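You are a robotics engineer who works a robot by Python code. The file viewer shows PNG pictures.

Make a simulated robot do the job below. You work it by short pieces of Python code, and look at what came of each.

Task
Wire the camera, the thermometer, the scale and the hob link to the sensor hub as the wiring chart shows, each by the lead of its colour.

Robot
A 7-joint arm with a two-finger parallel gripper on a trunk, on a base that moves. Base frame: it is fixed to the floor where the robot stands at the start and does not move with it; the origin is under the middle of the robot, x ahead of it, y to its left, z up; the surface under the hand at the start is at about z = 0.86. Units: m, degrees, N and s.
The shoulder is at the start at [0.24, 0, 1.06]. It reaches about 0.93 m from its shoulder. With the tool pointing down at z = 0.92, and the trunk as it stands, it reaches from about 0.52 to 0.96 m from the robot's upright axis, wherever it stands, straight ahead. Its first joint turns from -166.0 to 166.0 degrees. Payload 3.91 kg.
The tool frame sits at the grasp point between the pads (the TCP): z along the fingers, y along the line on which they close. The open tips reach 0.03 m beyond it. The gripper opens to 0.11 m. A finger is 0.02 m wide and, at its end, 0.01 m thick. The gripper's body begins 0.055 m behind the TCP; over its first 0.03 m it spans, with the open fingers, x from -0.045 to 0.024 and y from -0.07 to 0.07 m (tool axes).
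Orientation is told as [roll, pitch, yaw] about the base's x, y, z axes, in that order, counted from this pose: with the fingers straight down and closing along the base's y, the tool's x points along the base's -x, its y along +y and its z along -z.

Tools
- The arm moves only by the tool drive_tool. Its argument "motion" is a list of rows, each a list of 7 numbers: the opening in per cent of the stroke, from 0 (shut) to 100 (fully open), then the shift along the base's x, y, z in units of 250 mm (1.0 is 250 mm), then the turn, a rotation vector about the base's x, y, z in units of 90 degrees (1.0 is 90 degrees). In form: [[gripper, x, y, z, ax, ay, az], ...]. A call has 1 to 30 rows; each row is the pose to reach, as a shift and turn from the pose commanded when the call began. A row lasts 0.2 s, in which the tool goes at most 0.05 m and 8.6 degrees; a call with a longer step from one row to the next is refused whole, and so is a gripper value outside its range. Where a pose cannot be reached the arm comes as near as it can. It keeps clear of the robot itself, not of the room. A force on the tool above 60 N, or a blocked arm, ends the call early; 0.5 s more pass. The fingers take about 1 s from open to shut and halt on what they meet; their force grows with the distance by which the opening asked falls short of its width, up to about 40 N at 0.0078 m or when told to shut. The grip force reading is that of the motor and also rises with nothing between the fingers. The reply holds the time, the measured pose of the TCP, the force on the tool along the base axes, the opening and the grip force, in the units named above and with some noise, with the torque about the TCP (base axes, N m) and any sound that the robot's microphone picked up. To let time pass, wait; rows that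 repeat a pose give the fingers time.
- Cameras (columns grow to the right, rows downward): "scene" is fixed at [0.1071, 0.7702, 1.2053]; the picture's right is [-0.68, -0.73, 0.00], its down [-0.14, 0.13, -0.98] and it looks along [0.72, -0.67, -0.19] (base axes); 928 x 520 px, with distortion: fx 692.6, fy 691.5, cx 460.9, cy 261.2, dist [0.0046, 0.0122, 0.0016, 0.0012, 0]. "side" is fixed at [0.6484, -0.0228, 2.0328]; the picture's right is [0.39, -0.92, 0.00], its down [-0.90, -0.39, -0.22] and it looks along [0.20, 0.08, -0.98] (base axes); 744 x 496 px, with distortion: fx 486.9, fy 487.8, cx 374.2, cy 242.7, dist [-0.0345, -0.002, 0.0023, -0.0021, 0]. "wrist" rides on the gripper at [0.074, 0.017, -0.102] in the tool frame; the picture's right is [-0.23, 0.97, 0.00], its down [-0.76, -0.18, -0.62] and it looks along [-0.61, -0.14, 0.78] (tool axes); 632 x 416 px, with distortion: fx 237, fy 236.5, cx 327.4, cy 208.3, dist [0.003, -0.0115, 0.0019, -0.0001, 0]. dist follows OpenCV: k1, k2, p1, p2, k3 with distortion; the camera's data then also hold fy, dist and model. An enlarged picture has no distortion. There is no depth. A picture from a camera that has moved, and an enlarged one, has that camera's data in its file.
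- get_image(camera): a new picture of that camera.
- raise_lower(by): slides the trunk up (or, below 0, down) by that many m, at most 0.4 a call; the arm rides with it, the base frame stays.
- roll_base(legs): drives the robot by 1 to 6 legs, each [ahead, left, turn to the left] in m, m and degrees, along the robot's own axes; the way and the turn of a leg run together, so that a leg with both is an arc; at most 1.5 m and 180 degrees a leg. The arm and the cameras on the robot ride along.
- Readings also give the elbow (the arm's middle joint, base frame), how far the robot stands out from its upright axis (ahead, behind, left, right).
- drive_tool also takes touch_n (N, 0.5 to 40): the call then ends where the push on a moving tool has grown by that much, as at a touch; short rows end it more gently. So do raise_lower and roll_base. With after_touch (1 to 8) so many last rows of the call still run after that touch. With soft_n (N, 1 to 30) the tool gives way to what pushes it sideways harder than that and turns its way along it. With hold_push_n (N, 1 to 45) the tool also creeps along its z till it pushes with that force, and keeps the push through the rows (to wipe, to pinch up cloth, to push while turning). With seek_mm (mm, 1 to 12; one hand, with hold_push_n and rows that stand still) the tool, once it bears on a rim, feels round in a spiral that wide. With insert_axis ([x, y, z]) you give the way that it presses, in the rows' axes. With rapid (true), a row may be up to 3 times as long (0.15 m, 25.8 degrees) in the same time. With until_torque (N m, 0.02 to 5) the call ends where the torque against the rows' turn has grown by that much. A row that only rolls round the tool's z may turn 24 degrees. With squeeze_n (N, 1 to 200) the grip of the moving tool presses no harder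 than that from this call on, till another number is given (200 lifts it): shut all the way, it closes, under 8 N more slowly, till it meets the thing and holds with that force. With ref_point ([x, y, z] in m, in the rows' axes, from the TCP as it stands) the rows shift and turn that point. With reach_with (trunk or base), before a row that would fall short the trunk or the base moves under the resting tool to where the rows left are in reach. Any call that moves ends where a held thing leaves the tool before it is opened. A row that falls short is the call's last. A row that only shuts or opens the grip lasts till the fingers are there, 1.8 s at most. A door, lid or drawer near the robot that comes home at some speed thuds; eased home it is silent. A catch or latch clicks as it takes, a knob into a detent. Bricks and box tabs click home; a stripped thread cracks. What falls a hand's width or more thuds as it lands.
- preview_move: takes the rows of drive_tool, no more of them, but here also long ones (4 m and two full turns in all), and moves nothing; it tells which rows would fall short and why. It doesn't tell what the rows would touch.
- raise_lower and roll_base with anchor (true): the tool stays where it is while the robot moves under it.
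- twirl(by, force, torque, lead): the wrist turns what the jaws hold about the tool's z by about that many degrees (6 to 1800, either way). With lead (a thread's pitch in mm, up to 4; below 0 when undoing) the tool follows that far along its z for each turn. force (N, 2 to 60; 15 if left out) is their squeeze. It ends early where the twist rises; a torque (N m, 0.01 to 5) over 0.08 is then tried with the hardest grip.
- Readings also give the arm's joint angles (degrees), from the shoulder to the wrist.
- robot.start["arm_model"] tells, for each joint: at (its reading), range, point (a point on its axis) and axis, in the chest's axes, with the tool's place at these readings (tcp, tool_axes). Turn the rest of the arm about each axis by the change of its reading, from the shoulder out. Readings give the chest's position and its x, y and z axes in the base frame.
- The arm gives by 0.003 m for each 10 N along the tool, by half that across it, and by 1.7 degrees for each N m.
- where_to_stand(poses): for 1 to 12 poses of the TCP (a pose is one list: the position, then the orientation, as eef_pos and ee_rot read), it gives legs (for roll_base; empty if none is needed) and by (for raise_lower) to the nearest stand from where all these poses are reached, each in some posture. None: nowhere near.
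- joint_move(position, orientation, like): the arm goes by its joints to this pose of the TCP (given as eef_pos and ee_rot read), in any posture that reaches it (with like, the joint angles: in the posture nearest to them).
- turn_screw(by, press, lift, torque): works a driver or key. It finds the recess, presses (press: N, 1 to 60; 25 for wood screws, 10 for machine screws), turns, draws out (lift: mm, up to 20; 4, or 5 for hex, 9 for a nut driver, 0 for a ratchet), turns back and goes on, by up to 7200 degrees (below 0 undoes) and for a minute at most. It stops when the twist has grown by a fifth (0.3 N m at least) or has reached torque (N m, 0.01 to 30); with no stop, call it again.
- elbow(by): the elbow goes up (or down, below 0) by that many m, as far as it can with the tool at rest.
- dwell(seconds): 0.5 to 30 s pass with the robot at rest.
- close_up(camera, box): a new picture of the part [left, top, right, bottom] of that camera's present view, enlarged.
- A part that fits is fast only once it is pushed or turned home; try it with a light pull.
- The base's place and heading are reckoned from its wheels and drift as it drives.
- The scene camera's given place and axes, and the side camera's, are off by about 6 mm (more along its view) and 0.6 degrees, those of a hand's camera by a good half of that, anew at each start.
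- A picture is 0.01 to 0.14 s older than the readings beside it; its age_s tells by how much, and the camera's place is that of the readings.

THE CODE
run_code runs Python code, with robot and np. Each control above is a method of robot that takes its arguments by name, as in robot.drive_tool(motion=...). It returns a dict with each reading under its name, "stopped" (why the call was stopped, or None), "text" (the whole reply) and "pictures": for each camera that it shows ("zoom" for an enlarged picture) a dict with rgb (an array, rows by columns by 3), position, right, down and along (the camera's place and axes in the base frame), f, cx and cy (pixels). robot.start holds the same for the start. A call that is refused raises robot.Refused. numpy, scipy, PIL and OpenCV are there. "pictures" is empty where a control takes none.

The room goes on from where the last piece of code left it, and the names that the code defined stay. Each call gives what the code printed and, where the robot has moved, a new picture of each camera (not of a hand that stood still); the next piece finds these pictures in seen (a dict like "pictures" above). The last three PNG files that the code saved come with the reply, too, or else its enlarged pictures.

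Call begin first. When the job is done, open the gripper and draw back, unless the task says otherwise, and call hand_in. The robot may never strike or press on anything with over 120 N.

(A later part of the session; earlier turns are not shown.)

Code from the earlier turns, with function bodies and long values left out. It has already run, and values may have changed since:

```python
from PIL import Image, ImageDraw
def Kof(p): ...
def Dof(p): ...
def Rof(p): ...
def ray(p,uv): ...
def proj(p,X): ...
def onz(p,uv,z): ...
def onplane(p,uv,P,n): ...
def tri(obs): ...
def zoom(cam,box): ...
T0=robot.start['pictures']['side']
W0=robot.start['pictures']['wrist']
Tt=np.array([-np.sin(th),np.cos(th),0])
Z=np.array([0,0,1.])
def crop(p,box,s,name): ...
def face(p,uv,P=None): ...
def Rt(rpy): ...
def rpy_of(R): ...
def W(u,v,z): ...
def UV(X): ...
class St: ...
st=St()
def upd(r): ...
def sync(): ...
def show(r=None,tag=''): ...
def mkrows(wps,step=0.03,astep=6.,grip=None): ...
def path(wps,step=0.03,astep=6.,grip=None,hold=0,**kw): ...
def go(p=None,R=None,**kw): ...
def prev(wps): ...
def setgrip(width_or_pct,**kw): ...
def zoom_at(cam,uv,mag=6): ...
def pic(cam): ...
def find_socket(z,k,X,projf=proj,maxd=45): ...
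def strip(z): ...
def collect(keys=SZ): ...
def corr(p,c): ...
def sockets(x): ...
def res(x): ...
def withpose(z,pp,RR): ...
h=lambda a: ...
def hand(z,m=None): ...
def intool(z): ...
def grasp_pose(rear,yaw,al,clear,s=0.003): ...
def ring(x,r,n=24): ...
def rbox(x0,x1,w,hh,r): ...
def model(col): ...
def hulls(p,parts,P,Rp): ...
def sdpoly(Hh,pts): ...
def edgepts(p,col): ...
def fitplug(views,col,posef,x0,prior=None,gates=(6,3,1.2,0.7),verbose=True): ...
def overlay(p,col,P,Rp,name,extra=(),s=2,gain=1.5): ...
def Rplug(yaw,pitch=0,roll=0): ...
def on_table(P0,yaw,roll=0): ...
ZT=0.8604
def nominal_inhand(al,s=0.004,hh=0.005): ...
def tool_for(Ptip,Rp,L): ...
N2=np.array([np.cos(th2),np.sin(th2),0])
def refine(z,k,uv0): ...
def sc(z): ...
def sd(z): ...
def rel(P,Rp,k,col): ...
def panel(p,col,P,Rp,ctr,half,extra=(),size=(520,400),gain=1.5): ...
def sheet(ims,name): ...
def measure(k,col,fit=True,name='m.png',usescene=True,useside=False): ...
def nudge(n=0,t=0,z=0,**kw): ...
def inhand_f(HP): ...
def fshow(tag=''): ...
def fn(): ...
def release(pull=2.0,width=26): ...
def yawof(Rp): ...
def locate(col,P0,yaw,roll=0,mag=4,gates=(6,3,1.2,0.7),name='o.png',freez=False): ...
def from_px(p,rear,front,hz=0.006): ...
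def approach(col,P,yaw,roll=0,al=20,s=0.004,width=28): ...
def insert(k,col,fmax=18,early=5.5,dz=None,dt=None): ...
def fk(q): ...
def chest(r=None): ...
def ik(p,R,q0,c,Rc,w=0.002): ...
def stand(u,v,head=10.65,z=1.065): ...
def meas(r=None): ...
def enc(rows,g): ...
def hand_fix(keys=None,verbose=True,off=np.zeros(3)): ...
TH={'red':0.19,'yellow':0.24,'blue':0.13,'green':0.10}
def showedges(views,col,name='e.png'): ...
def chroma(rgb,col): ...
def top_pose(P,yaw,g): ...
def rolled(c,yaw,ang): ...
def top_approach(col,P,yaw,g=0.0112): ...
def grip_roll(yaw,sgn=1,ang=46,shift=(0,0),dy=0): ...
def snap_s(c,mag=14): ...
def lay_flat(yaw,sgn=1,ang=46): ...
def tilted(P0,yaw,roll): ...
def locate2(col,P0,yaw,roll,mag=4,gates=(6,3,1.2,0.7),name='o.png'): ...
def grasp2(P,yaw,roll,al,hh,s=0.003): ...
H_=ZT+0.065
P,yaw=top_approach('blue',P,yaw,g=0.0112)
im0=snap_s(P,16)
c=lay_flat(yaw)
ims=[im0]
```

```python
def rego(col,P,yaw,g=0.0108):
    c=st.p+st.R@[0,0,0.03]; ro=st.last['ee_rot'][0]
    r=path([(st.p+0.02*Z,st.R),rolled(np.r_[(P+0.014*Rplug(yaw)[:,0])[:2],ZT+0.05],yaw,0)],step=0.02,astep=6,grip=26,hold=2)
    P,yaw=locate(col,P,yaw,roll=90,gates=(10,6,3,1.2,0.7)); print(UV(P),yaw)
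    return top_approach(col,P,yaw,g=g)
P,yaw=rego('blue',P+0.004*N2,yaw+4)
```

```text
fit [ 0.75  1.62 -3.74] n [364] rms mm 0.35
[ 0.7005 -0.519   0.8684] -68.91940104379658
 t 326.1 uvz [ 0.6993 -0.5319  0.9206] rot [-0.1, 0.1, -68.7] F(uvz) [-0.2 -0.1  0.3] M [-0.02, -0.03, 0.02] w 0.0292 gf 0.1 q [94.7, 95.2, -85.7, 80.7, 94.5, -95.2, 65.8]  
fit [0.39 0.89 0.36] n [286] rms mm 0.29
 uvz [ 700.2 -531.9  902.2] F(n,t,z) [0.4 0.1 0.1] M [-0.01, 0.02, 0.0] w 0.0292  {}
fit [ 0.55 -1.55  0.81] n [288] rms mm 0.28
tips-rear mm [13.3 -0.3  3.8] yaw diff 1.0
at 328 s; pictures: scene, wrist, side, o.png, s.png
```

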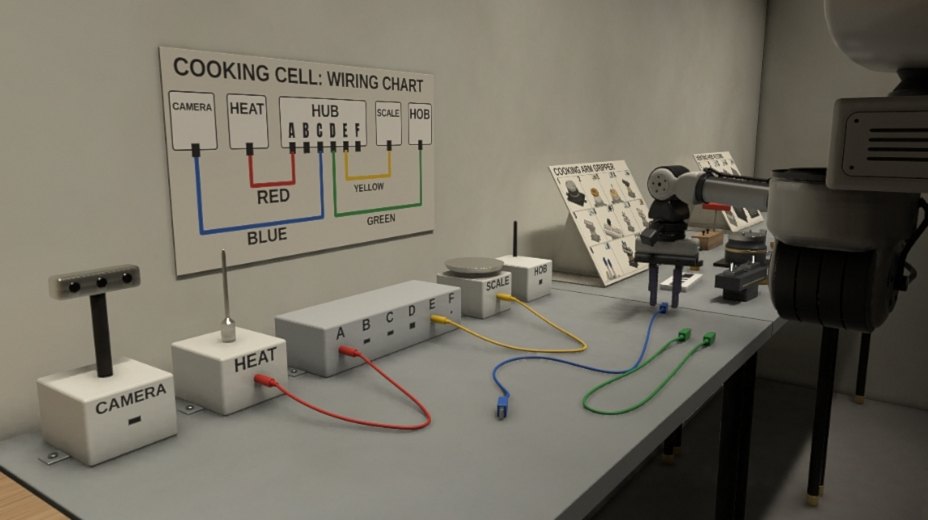

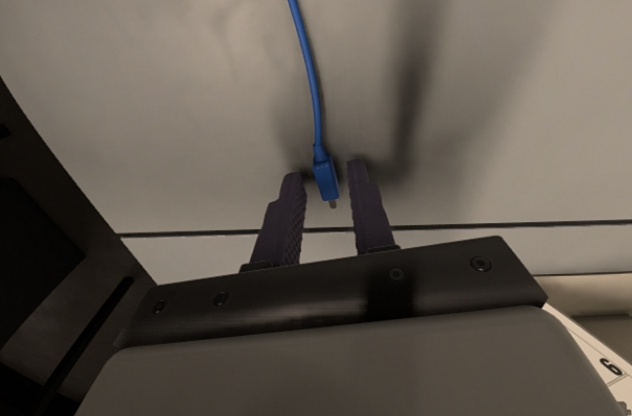

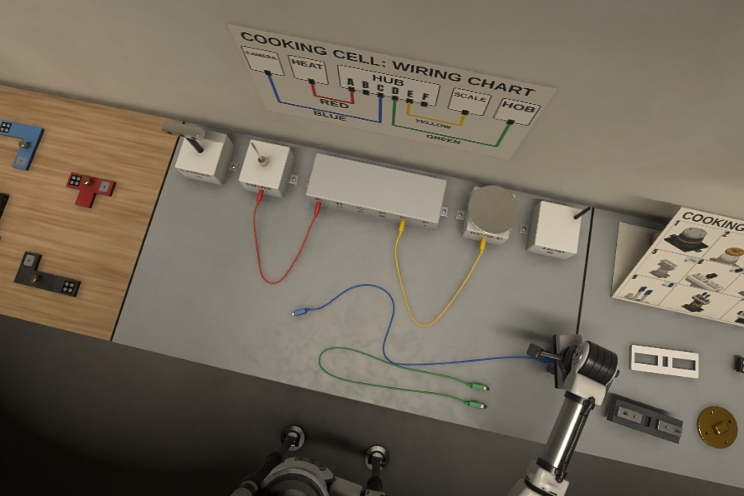

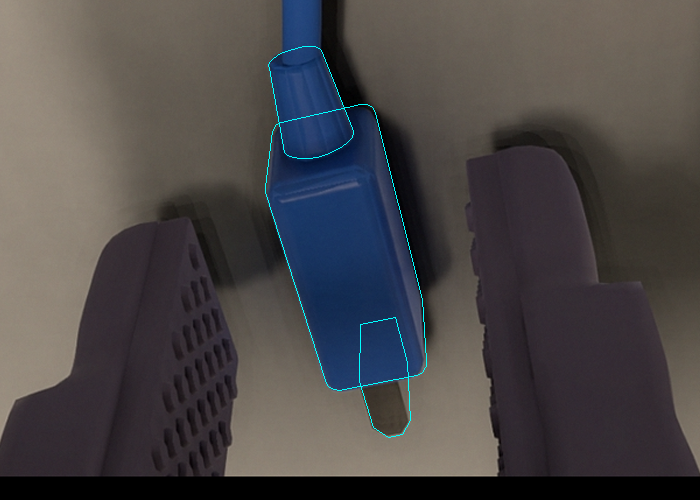

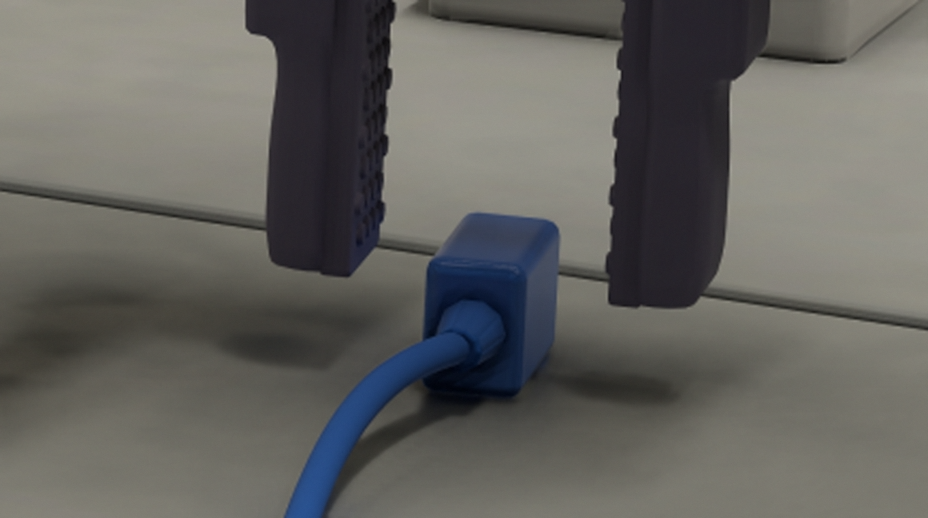

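```python
def set_down(yaw,sgn=1,ang=46):
    r=go(st.p-0.006*Z,step=0.003,touch_n=2.5)
    if not r['stopped']: r=go(st.p-0.016*Z,step=0.0008,touch_n=2.0)
    fshow('touch'); c=st.p+st.R@[0,0,0.03]; print('tips above table',c[2]-ZT); ims=[snap_s(c)]
    r=setgrip(0,squeeze_n=200); upd(robot.dwell(seconds=0.7)); fshow('hard'); ims.append(snap_s(c))
    pct=(st.last['width']+0.00325)/0.11*100
    r=setgrip(max(pct,12.2)); fshow('open'); upd(robot.dwell(seconds=1.2)); fshow('open'); ims.append(snap_s(c)); sheet(ims,'s.png')
def guide(yaw,sgn=1,ang=46):
    side=Rplug(yaw)@[0,-sgn,0]; w=st.last['width']; c=st.p+st.R@[0,0,0.03]; ims=[]
    m=lambda a:-np.cos(np.radians(a))*side+np.sin(np.radians(a))*Z
    U0=c+w/2*m(ang)
    def pose(dx,dz,a): return rolled(U0+dx*side+dz*Z-w/2*m(a),yaw,sgn*a)
    r=path([pose(0.007,-0.0004,ang-2)],step=0.001,hold=1,touch_n=8); fshow('drag'); ims.append(snap_s(c))
    r=path([pose(0.0125,-0.0032,ang-12)],step=0.001,astep=1.5,hold=1,touch_n=8); fshow('down'); ims.append(snap_s(c))
    sheet(ims,'s.png'); return c
r=go(st.p-0.0016*Z,hold=2)
grip_roll(yaw,1,46,(0,0)); set_down(yaw)
```

```text
t 331.4 uvz [ 0.7002 -0.5317  0.9001] rot [-0.1, 0.1, -68.7] F(uvz) [ 0.6 -0.6  0.4] M [-0.02, 0.01, 0.02] w 0.0111 gf 13.3 q [94.8, 93.4, -86.6, 81.5, 93.0, -94.0, 66.2]  
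 t 334.9 uvz [ 0.6786 -0.5355  0.9036] rot [46.1, 0.3, -67.8] F(uvz) [0.5 0.3 0. ] M [0.0, -0.03, -0.01] w 0.0111 gf 14.4 q [115.0, 70.3, -73.3, 94.1, 99.1, -70.6, 51.1]  
[0.3056, -0.3302, 0.9543]
!! stopped: stopped in row 11: the force on the tool changed by as much as was asked; the commanded pose now lies on the row's line, as far along as the tool got
touch uvz [ 678.  -533.7  893.3] F(n,t,z) [-0.1  0.2  0.2] M [-0.02, 0.02, -0.04] w 0.0111 STOP {}
tips above table 0.012098230301146429
hard uvz [ 678.  -533.7  893.3] F(n,t,z) [-0.2 -0.2  0.3] M [0.03, 0.03, 0.0] w 0.011  {}
open uvz [ 680.6 -534.5  893.3] F(n,t,z) [1.3 0.4 1.8] M [-0.02, -0.06, 0.02] w 0.0145  {}
open uvz [ 680.5 -534.5  893.3] F(n,t,z) [2.1 1.  2.3] M [-0.01, -0.11, 0.03] w 0.0144  {}
at 342 s; pictures: scene, wrist, side, s.png
```

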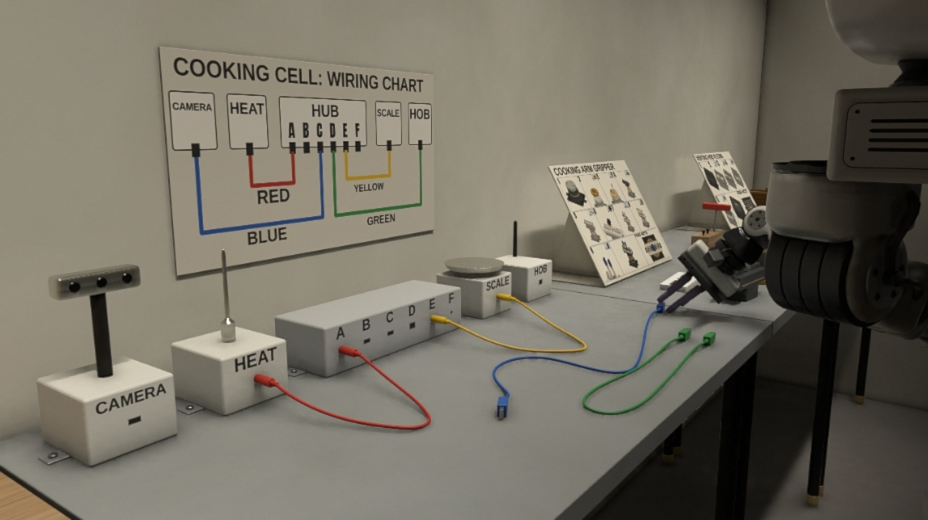

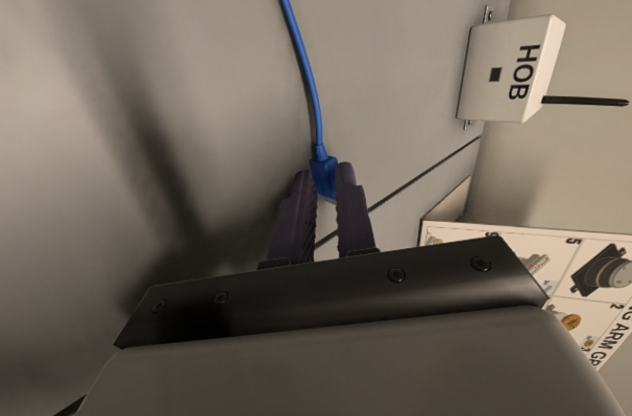

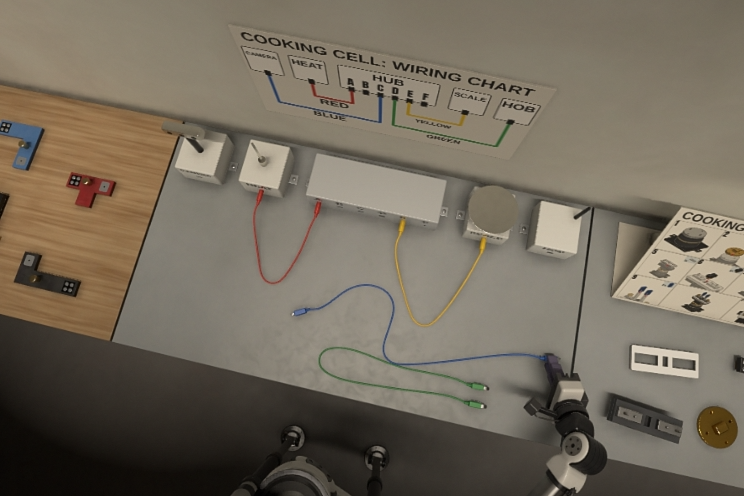

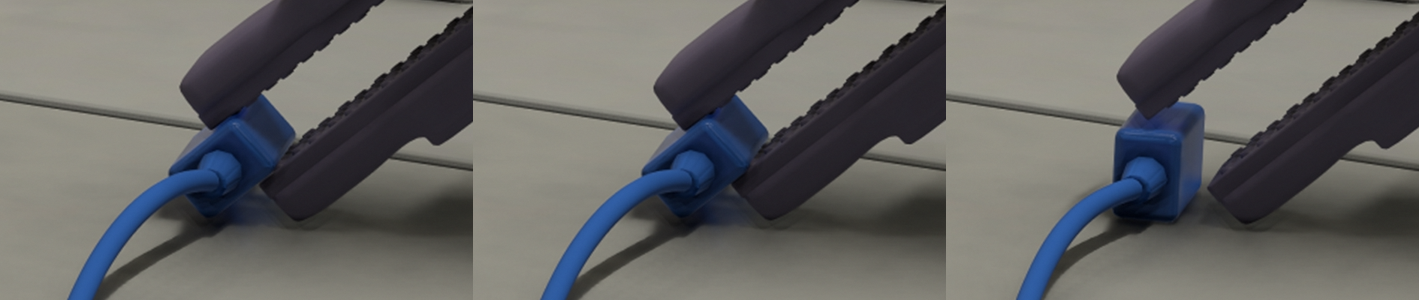

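```python
side=Rplug(yaw)@[0,-1,0]
r=go(st.p+0.004*Z+0.004*side,step=0.002); r=go(st.p+0.02*Z+0.012*side,step=0.005)
c=st.p+st.R@[0,0,0.03]
r=path([rolled(c+0.04*Z,yaw,0)],step=0.02,astep=6,grip=26)
pp=np.array([onz(sd(T0),uv,ZT+0.002) for uv in [(307,310),(328,302),(345,290),(365,285),(383,290),(393,303),(392,322),(385,343),(390,359),(405,364),(440,362),(490,358),(530,355),(541,357)]])
print('length',np.linalg.norm(np.diff(pp,axis=0),axis=1).sum(),UV(pp[0]),UV(pp[-1]))
P,yaw=from_px(sd(T0),(305,311.5),(294,314.5),0.012); print(UV(P),yaw)
wps=[rolled(W(0.72,-0.15,ZT+0.1),30,0),rolled(W(0.70,0.0,ZT+0.09),100,0),rolled(np.r_[(P+0.014*Rplug(yaw)[:,0])[:2],ZT+0.05],yaw,0)]
prev(wps+[rolled(W(0.685,0.235,ZT+0.025),100,0),rolled(W(0.685,0.235,ZT+0.012),100,-46)])
r=path(wps,step=0.03,astep=7,hold=2); show()
P,yaw=locate('blue',P,yaw,roll=90,gates=(10,6,3,1.2,0.7)); print(UV(P),yaw)
cc,Rc=chest(); pp,RR=rolled(W(0.685,0.235,ZT+0.012),100,-46); qq,e=ik(pp,RR,np.array(st.last['joint angles']),cc,Rc); print(np.round(qq),e,[UV(cc+Rc@j) for j in fk(qq)[2][3:]])
```

```text
length 0.7292085453638223 [0.6935 0.0468 0.8624] [ 0.7069 -0.5163  0.8624]
[0.6885 0.049  0.8724] 128.55633045600635
would fall short: row 3, 4 (row 3: joint 2, 7 at its end (1 is at the shoulder); short by 0.033 m and 141.0 degrees; another posture of the arm reaches the last pose; with reach_with the robot looks for a place from which the rows are in reach)
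 t 352.7 uvz [0.6799 0.0605 0.9399] rot [-0.3, 0.2, 128.7] F(uvz) [ 0.6  0.5 -0.1] M [-0.02, 0.01, 0.02] w 0.0289 gf 0.1 q [46.7, 91.8, -78.1, 133.0, 99.1, -97.4, -31.0]  
fit [ 5.11 -0.86  2.3 ] n [281] rms mm 0.24
[0.6934 0.0472 0.8684] 130.86083494514276
[   7.   88.  -96.  136.   46. -115.   32.] 0.00018082207512657762 [array([ 0.714 , -0.0651,  1.0569]), array([0.6693, 0.0463, 1.0476]), array([0.516 , 0.2369, 1.0356]), array([0.5663, 0.2363, 0.987 ])]
at 353 s; pictures: scene, wrist, side, o.png
```

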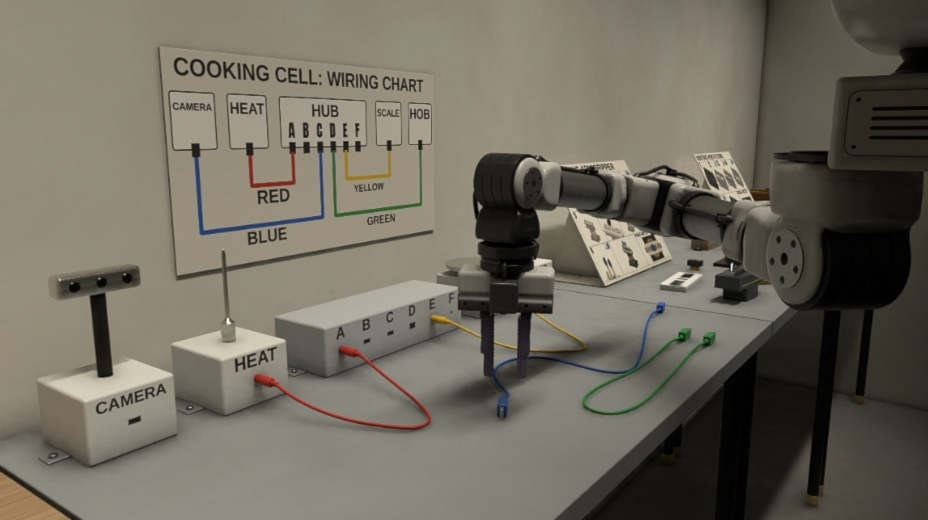

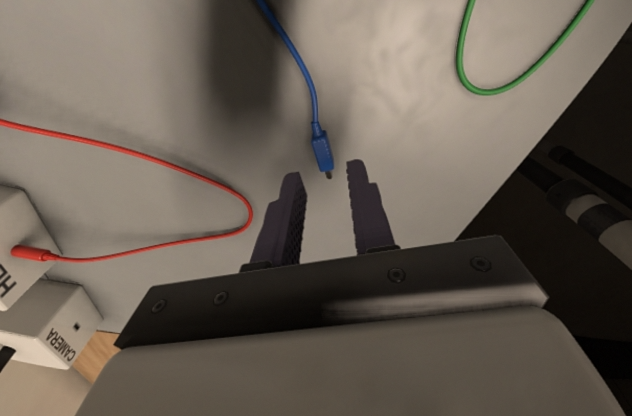

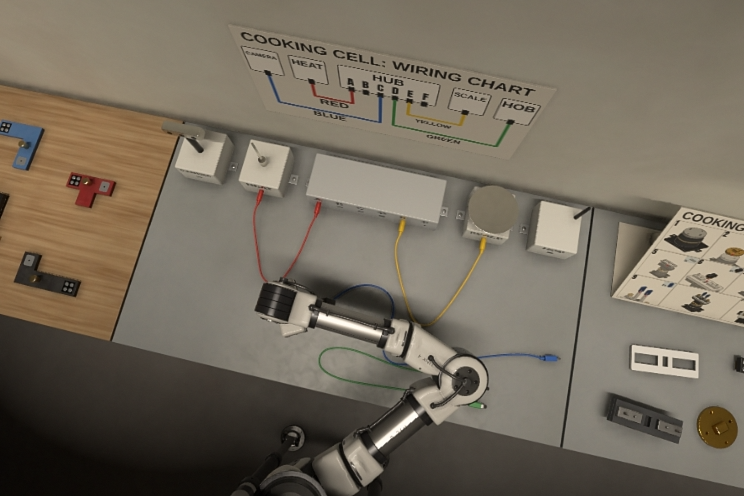

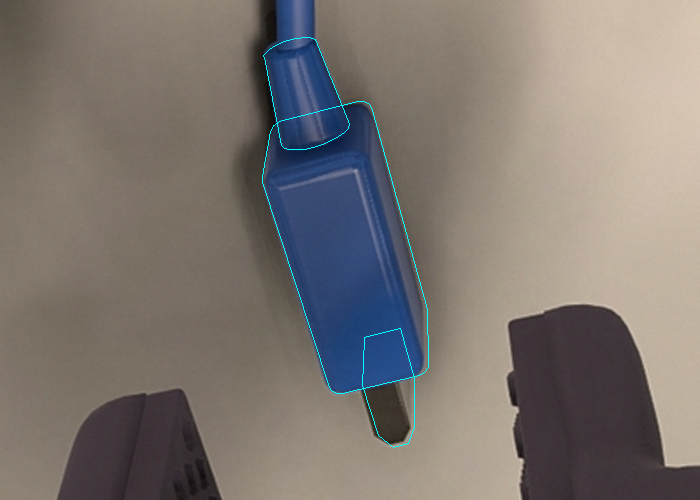

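```python
P,yaw=top_approach('blue',P,yaw,g=0.0100)
for yw in (100,88):
    prev([rolled(W(0.685,0.235,ZT+0.025),yw,0),rolled(W(0.685,0.235,ZT+0.025),yw,-46),rolled(W(0.685,0.235,ZT+0.010),yw,-46)])
```

```text
t 353.6 uvz [0.6838 0.0585 0.9202] rot [-0.2, 0.0, 131.3] F(uvz) [-0.4 -0.2 -0.5] M [-0.03, 0.01, -0.01] w 0.0289 gf 0.1 q [47.1, 90.0, -80.9, 132.9, 96.0, -96.6, -34.5]  
fit [-0.5   0.04 -1.49] n [282] rms mm 0.32
 uvz [682.5  61.5 900.1] F(n,t,z) [-0.1  0.2  0.2] M [0.03, 0.02, -0.03] w 0.0289  {}
fit [-0.03  1.42 -2.47] n [372] rms mm 0.29
tips-rear mm [13.5  1.1  1.7] yaw diff -2.9
every row is in reach
every row is in reach
at 355 s; pictures: scene, wrist, side, o.png, s.png
```

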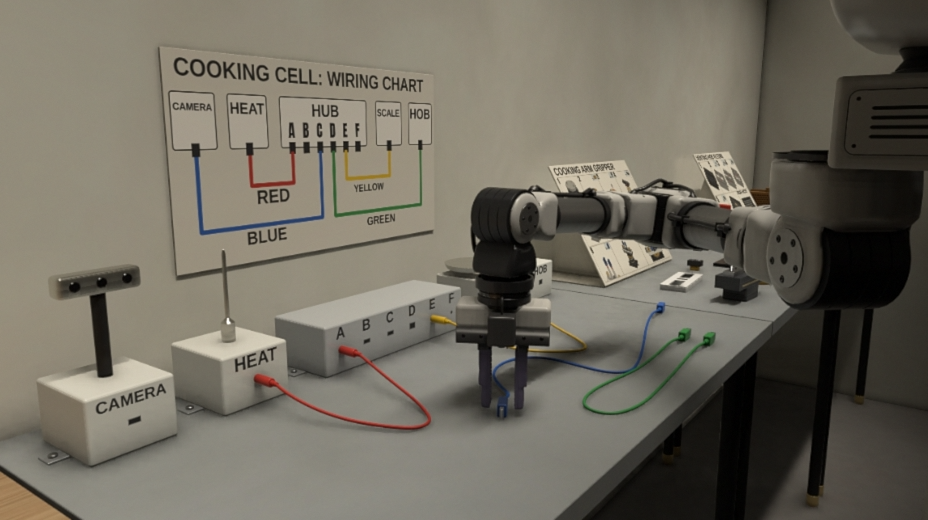

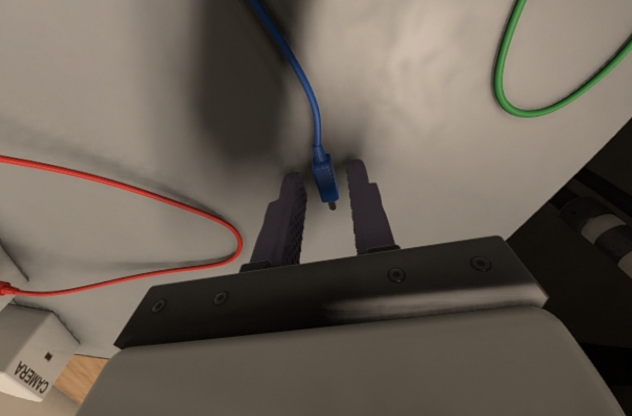

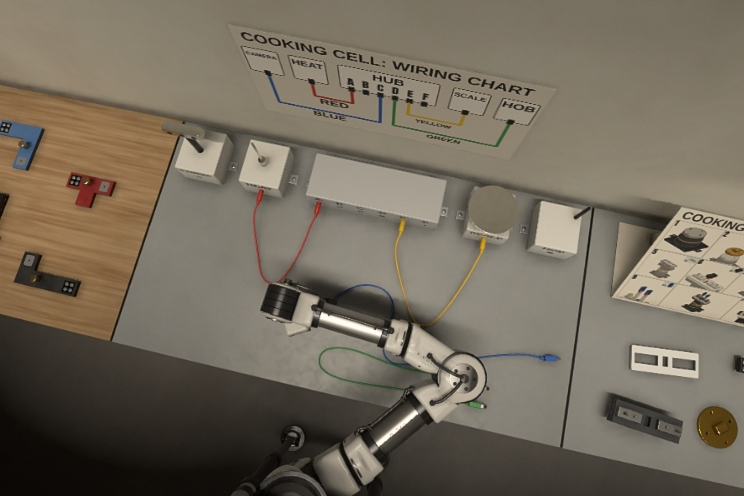

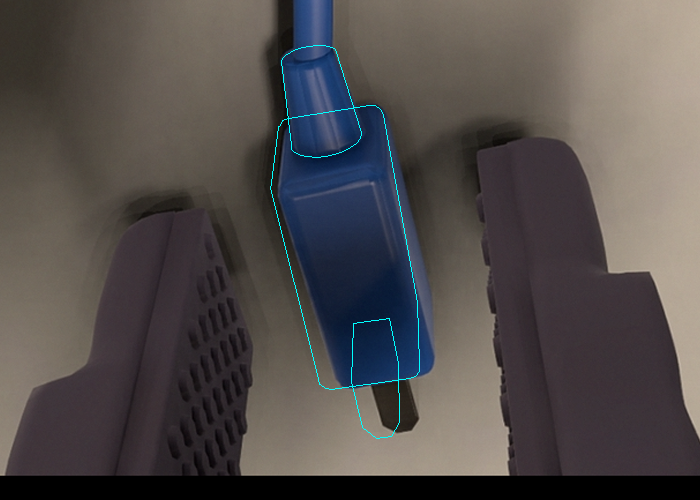

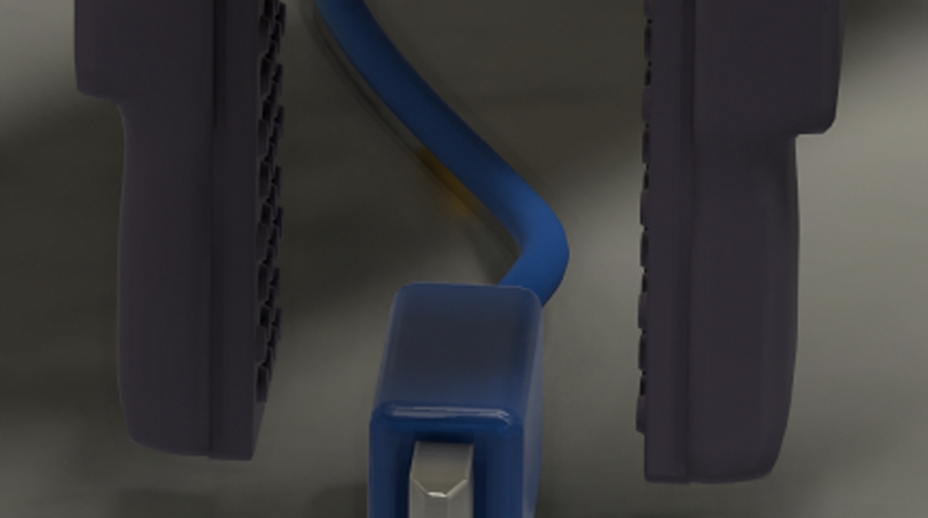

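```python
r=go(st.p+0.001*Z,hold=1)
r=setgrip(0,squeeze_n=14); upd(robot.dwell(seconds=0.7)); show()
r=go(st.p+0.014*Z,step=0.004)
yaw=100.
r=path([rolled(W(0.675,0.15,ZT+0.026),105,0),rolled(W(0.675,0.245,ZT+0.024),yaw,0)],step=0.008,hold=2,touch_n=3); show()
```

```text
t 358.4 uvz [0.6826 0.0611 0.9009] rot [-0.2, 0.1, 129.8] F(uvz) [ 0.3 -0.6 -0.1] M [0.01, 0.03, 0.0] w 0.0113 gf 14.7 q [47.1, 89.1, -84.1, 133.4, 93.2, -94.8, -32.6]  
 t 367.5 uvz [0.671  0.2447 0.9139] rot [-0.1, -0.4, 100.4] F(uvz) [-0.2  0.9 -0.3] M [-0.01, -0.04, 0.01] w 0.0113 gf 13.8 q [15.2, 91.8, -85.3, 116.8, 93.5, -93.1, 12.0]
at 368 s; pictures: scene, wrist, side
```

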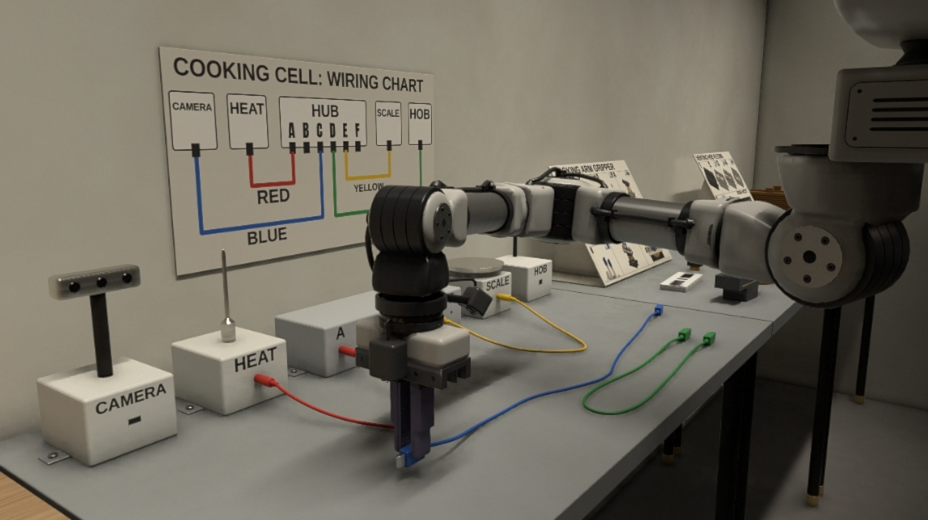

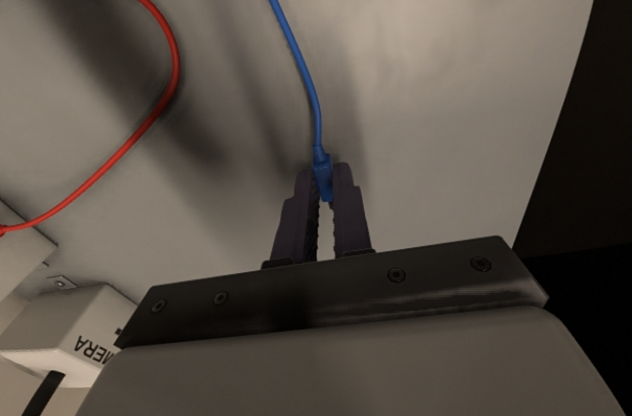

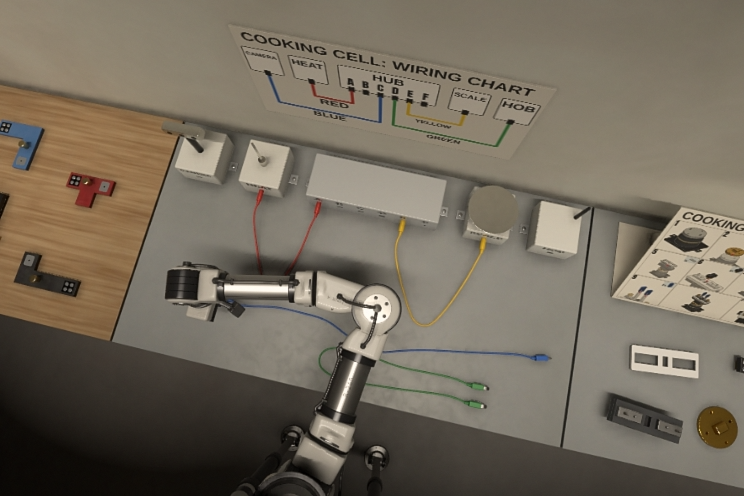

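```python
def snap_w(): return Image.fromarray(zoom_at('wrist',(327,175),6)['rgb']).point(lambda v:min(255,int(v*1.4))).resize((455,300))
def roll_over(yaw,sgn,ang=38,g=0.0101,mag=10):
    side=Rplug(yaw)@[0,-sgn,0]; c=st.p+st.R@[0,0,0.03]
    r=path([rolled(c,yaw,sgn*a) for a in np.linspace(ang/8,ang,8)],step=0.02,astep=5,hold=2); show(); print(st.last['elbow'])
    r=go(st.p-(c[2]-ZT-0.017)*Z,step=0.003,touch_n=2.5)
    if not r['stopped']: r=go(st.p-0.012*Z,step=0.0008,touch_n=2.0)
    fshow('touch'); c=st.p+st.R@[0,0,0.03]; print('tips above table',c[2]-ZT); ims=[snap_s(c,mag)]
    w=st.last['width']+0.0031
    m=lambda a:-np.cos(np.radians(a))*side+np.sin(np.radians(a))*Z
    U0=c+w/2*m(ang)
    def pose(dx,dz,a): return rolled(U0+dx*side+dz*Z-w/2*m(a),yaw,sgn*a)
    r=path([pose(0.0025,-0.0004,ang)],step=0.0005,grip=w/0.11*100)
    r=path([pose(0.011,-0.0005,ang)],step=0.001,hold=1,touch_n=8); fshow('drag'); ims.append(snap_s(c,mag))
    r=path([pose(0.0175,-0.0027,ang-7)],step=0.001,astep=1.5,hold=1,touch_n=8); fshow('down'); ims.append(snap_s(c,mag))
    sheet(ims,'s.png'); return c
r=go(st.p-0.004*Tt+0.002*Z,hold=1)
c=roll_over(yaw,-1)
```

```text
t 370.2 uvz [0.6542 0.2425 0.9102] rot [-38.1, 0.0, 100.4] F(uvz) [-0.   0.3 -0.7] M [0.02, 0.02, 0.01] w 0.0113 gf 14.5 q [6.3, 102.6, -97.4, 134.4, 64.0, -99.8, 38.2]  
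[0.7051, 0.076, 1.1564]
!! stopped: stopped in row 9: the force on the tool changed by as much as was asked; the commanded pose now lies on the row's line, as far along as the tool got
touch uvz [652.4 241.2 895.9] F(n,t,z) [-0.3  0.1  0.2] M [0.0, -0.01, 0.0] w 0.0113 STOP {}
tips above table 0.011827477454959268
drag uvz [643.7 242.8 894.6] F(n,t,z) [-0.2 -0.6  0.4] M [-0.01, 0.02, 0.01] w 0.0141  {}
down uvz [638.9 241.6 894.2] F(n,t,z) [-0.7 -1.4 -0.2] M [0.04, 0.01, 0.03] w 0.0141  {}
at 378 s; pictures: scene, wrist, side, s.png
```

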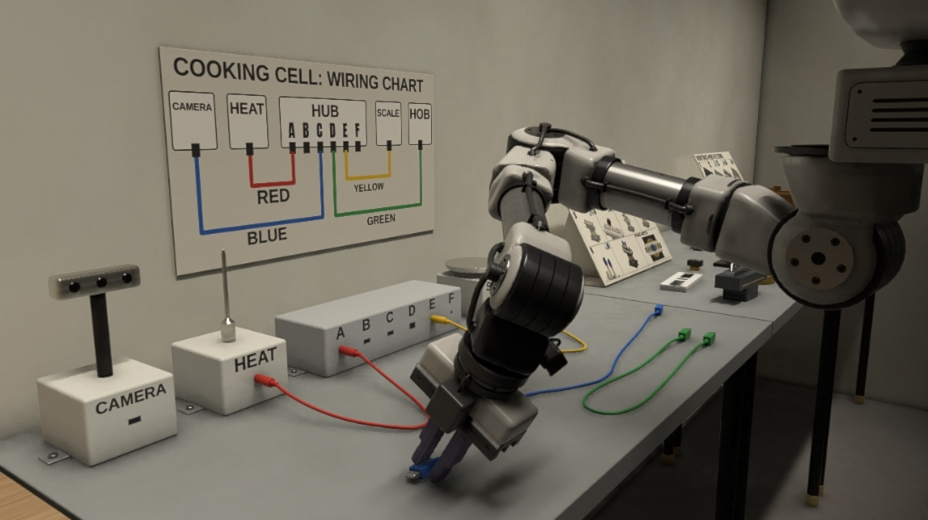

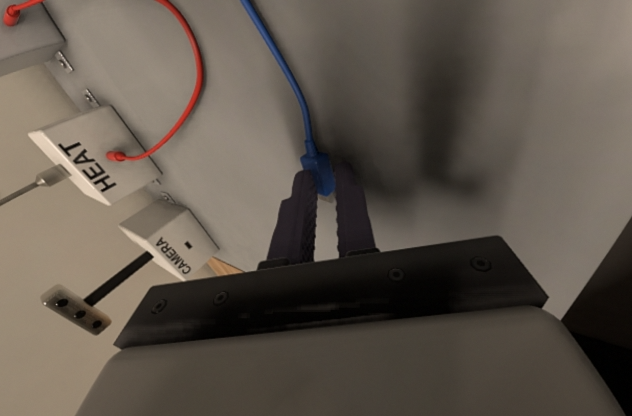

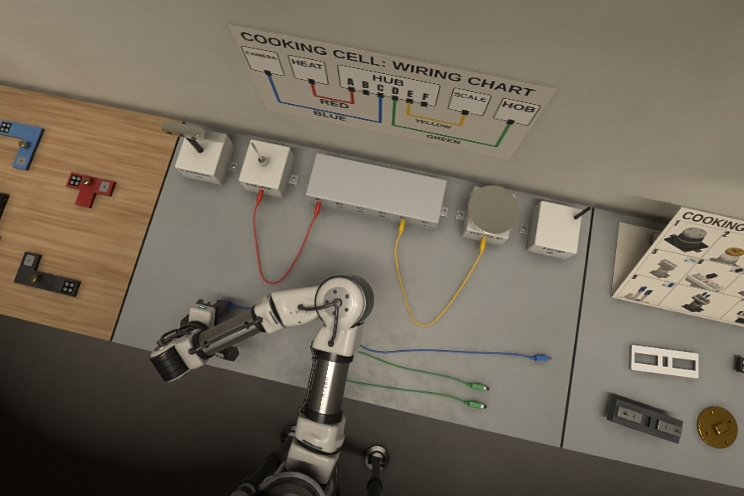

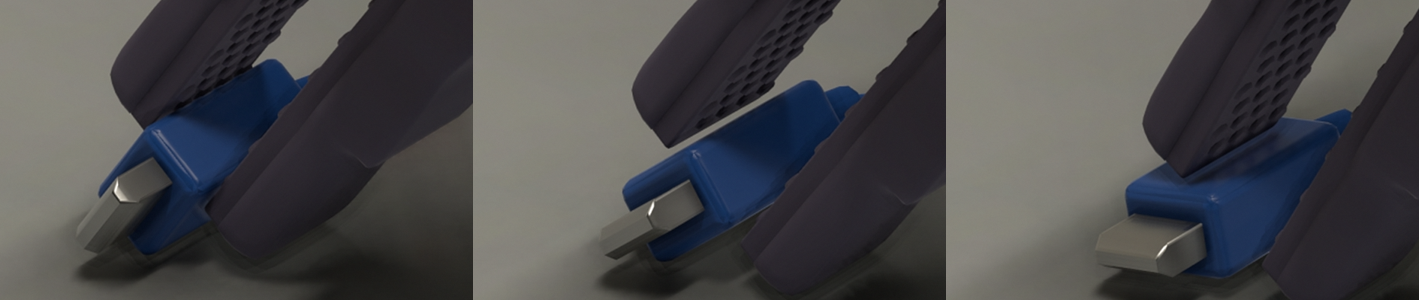

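```python
side=Rplug(yaw)@[0,1,0]
r=go(st.p+0.005*Z+0.001*side,step=0.001,hold=1); r=go(st.p+0.02*Z,step=0.005)
Pg=c+0.008*side-0.014*Rplug(yaw)[:,0]
p,R=grasp_pose(Pg,yaw,20,0.035,0.003)
r=go(p,R,step=0.02,astep=5,grip=30,hold=2); show()
P,yaw,ro=locate2('blue',Pg,yaw,0,gates=(8,5,3,1.2,0.7)); print(UV(P),yaw,ro); snap_s(P+0.014*Rplug(yaw)[:,0],10).save('s.png')
```

```text
t 383.6 uvz [0.6635 0.2295 0.9272] rot [0.0, -20.0, 100.1] F(uvz) [0.  0.8 0. ] M [0.01, -0.01, -0.01] w 0.0331 gf 0.0 q [28.9, 87.7, -82.5, 128.1, 89.4, -77.5, 10.0]  
fit [  5.38  -0.37   2.83 -16.11] n [196] rms mm 0.33
[0.6714 0.2246 0.8684] 102.82781036639584 -16.113764066005356
at 384 s; pictures: scene, wrist, side, o.png, s.png
```

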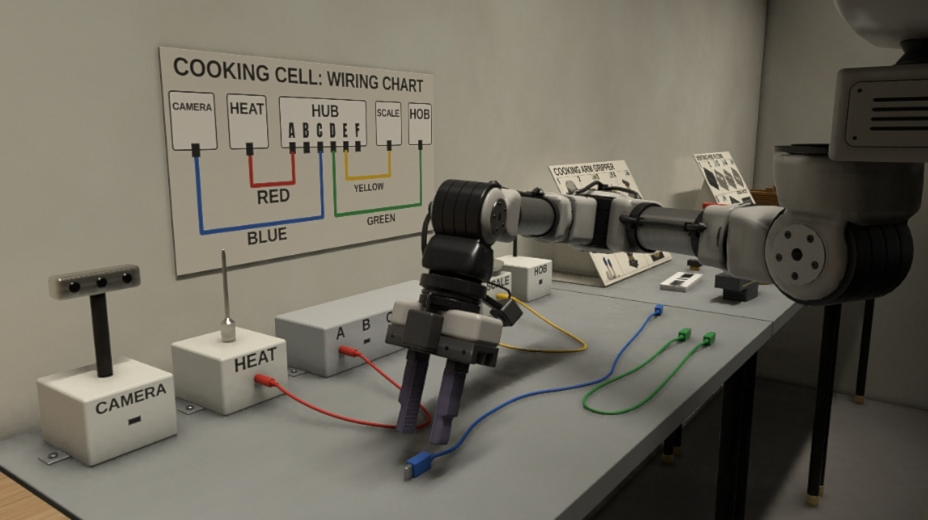

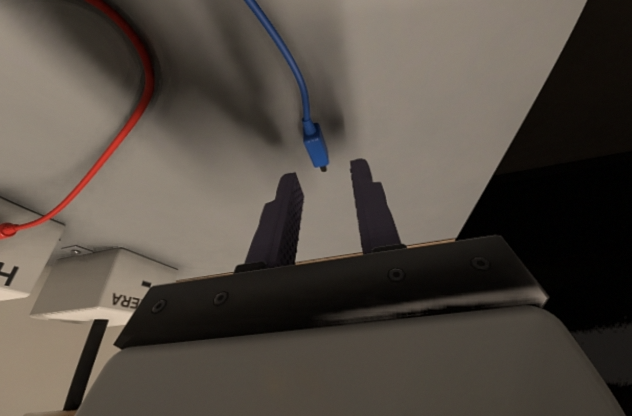

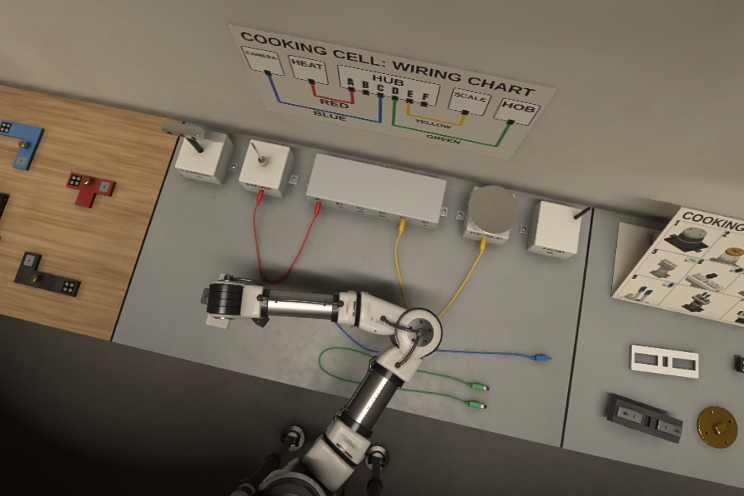

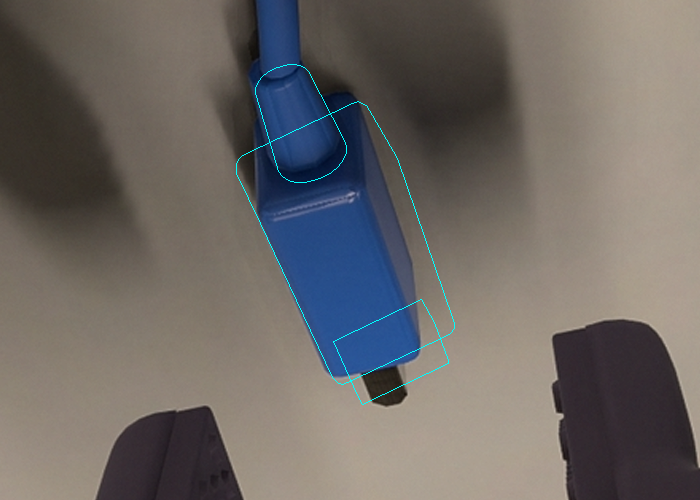

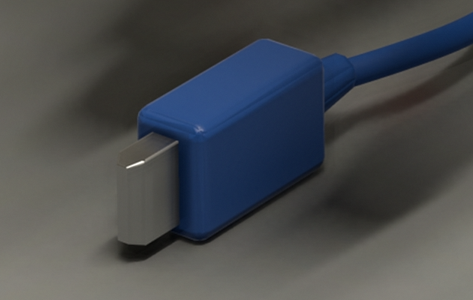

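```python
TH['blue']=0.12
P,yaw=locate('blue',P,yaw,roll=90,gates=(6,3,1.2,0.7)); print(UV(P),yaw)
class Tp: pass
def tip_setup(col,P,yaw,sgn,wpct=13.6):
    t=Tp(); t.sgn=sgn; t.col=col
    side=Rplug(yaw)@[0,-sgn,0]; ax=Rplug(yaw)[:,0]
    c=np.r_[P[:2],ZT+0.03]+0.0125*ax-0.030*side
    r=path([rolled(c,yaw,0)],step=0.015,astep=5,grip=wpct,hold=3)
    c[2]=ZT+0.005; r=path([rolled(c,yaw,0)],step=0.006,touch_n=3)
    r=go(st.p-0.010*Z,step=0.0008,touch_n=2); fshow('touch')
    t.z0=(st.p+st.R@[0,0,0.03])[2]; print('table in cmd frame',t.z0)
    r=go(st.p+0.010*Z,step=0.003,hold=3)
    # place the picture by the commanded pose, so that what is found is in the frame of the commands
    P0=np.array([P[0],P[1],t.z0+0.008]); hp=(st.p,meas()[1])
    z=hand(zoom_at('wrist',proj(hand(W0,hp),P0+0.014*ax),5),hp)
    x,P,Rp=fitplug([z],col,on_table(P0,yaw,90),[0,0,0],gates=(4,2,1.2,0.7)); panel(z,col,P,Rp,P+0.014*Rp[:,0],0.04,size=(700,500)).save('o.png')
    t.yaw=yawof(Rp); t.side=Rplug(t.yaw)@[0,-sgn,0]; t.ax=Rplug(t.yaw)[:,0]
    t.E=np.r_[P[:2],t.z0]+0.0125*t.ax+0.006*t.side; t.w=st.last['width']; t.P=P
    print(UV(P),t.yaw,t.w); return t
def tpose(t,which,x,z,th):
    n=np.cos(np.radians(th))*t.side-np.sin(np.radians(th))*Z
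    k={'Q':t.w/2+0.010,'L':t.w/2,'U':-t.w/2,'C':0}[which]
    return rolled(t.E+x/1000*t.side+z/1000*Z-k*n,t.yaw,t.sgn*th)
t=tip_setup('blue',P,yaw,+1); snap_s(t.E+0.008*Z,8).save('s.png')
```

```text
fit [ 0.59 -1.43 -1.3 ] n [338] rms mm 0.27
[0.6718 0.2231 0.8684] 101.52673240556534
!! stopped: stopped in row 9: the force on the tool changed by as much as was asked; the commanded pose now lies on the row's line, as far along as the tool got
touch uvz [640.  236.8 889.9] F(n,t,z) [-0.5  0.8 -0.9] M [0.0, 0.02, 0.04] w 0.0154 STOP {}
table in cmd frame 0.8599000456926014
fit [0.84 1.14 0.45] n [340] rms mm 0.14
[0.6728 0.2241 0.8679] 101.97721169223584 0.0154
at 391 s; pictures: scene, wrist, side, o.png, s.png
```

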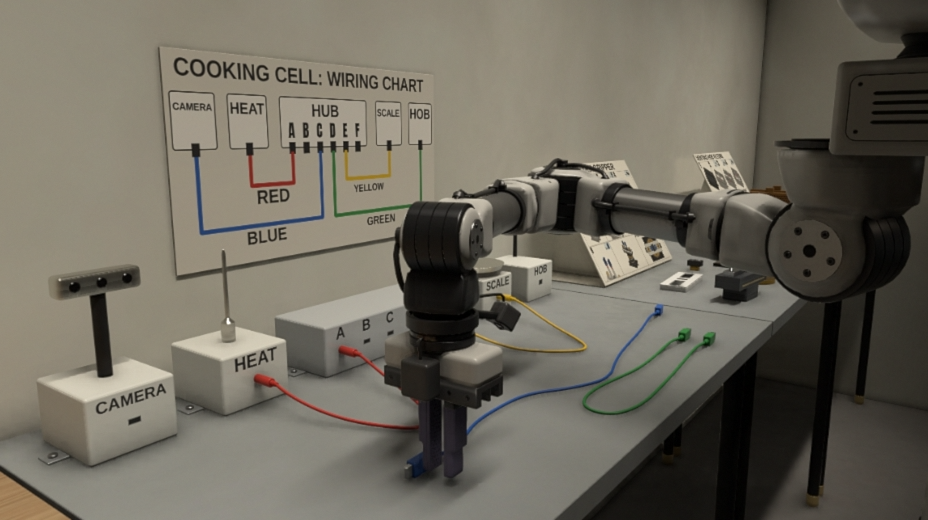

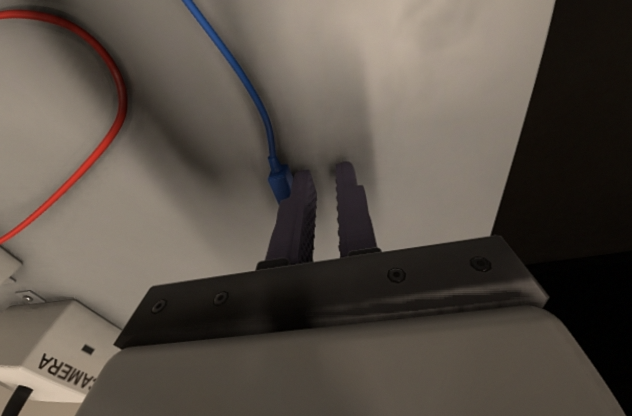

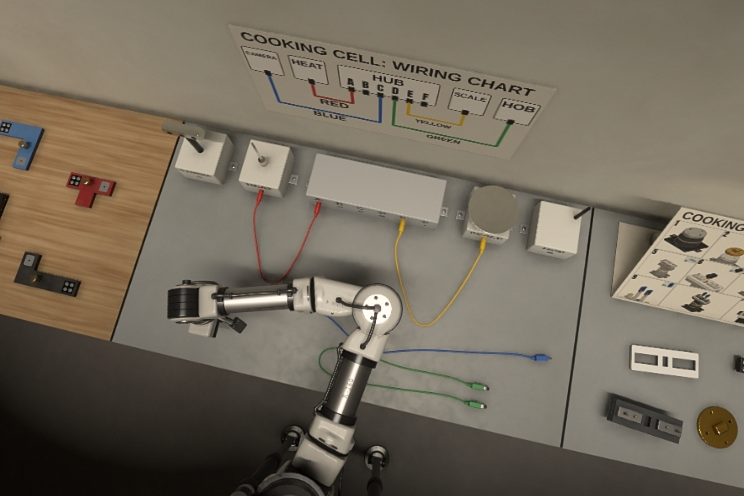

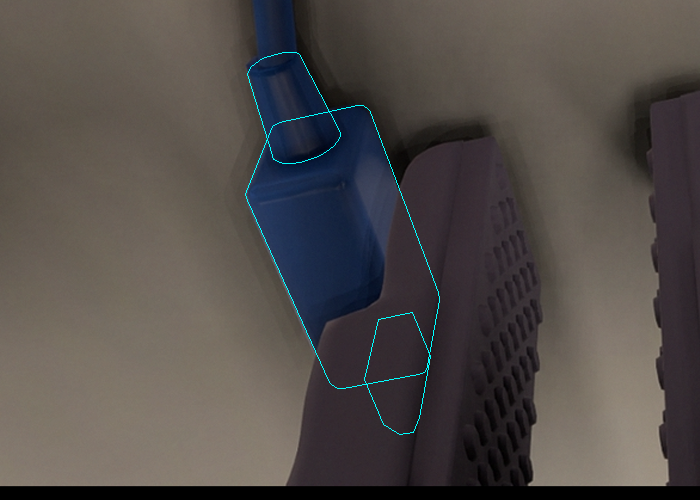

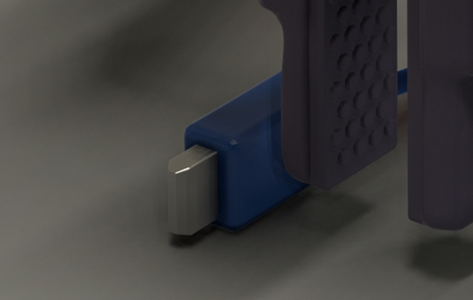

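```python
def tsnap(t,mag=8): return snap_s(t.E+0.008*Z,mag)
def tgo(t,wps,step=0.001,**kw):
    return path([tpose(t,*w) for w in wps],step=step,astep=2,hold=1,touch_n=5,**kw)
ims=[]
tgo(t,[('Q',-14,9,0),('Q',-12,9.5,0),('Q',-10,12.6,0),('Q',-7.3,15.2,0)]); fshow(); ims.append(tsnap(t))
tgo(t,[('Q',-4.5,16.6,0),('Q',-1.2,17.5,0)]); fshow(); ims.append(tsnap(t)); sheet(ims+[snap_w()],'s.png')
```

```text
uvz [649.1 236.3 904.3] F(n,t,z) [-1.3  0.5 -0.4] M [-0.02, 0.0, -0.02] w 0.0154  {}
 uvz [655.9 237.6 907.9] F(n,t,z) [ 0.1 -1.1 -0.6] M [0.02, -0.02, 0.0] w 0.0154  {}
at 396 s; pictures: scene, wrist, side, s.png
```

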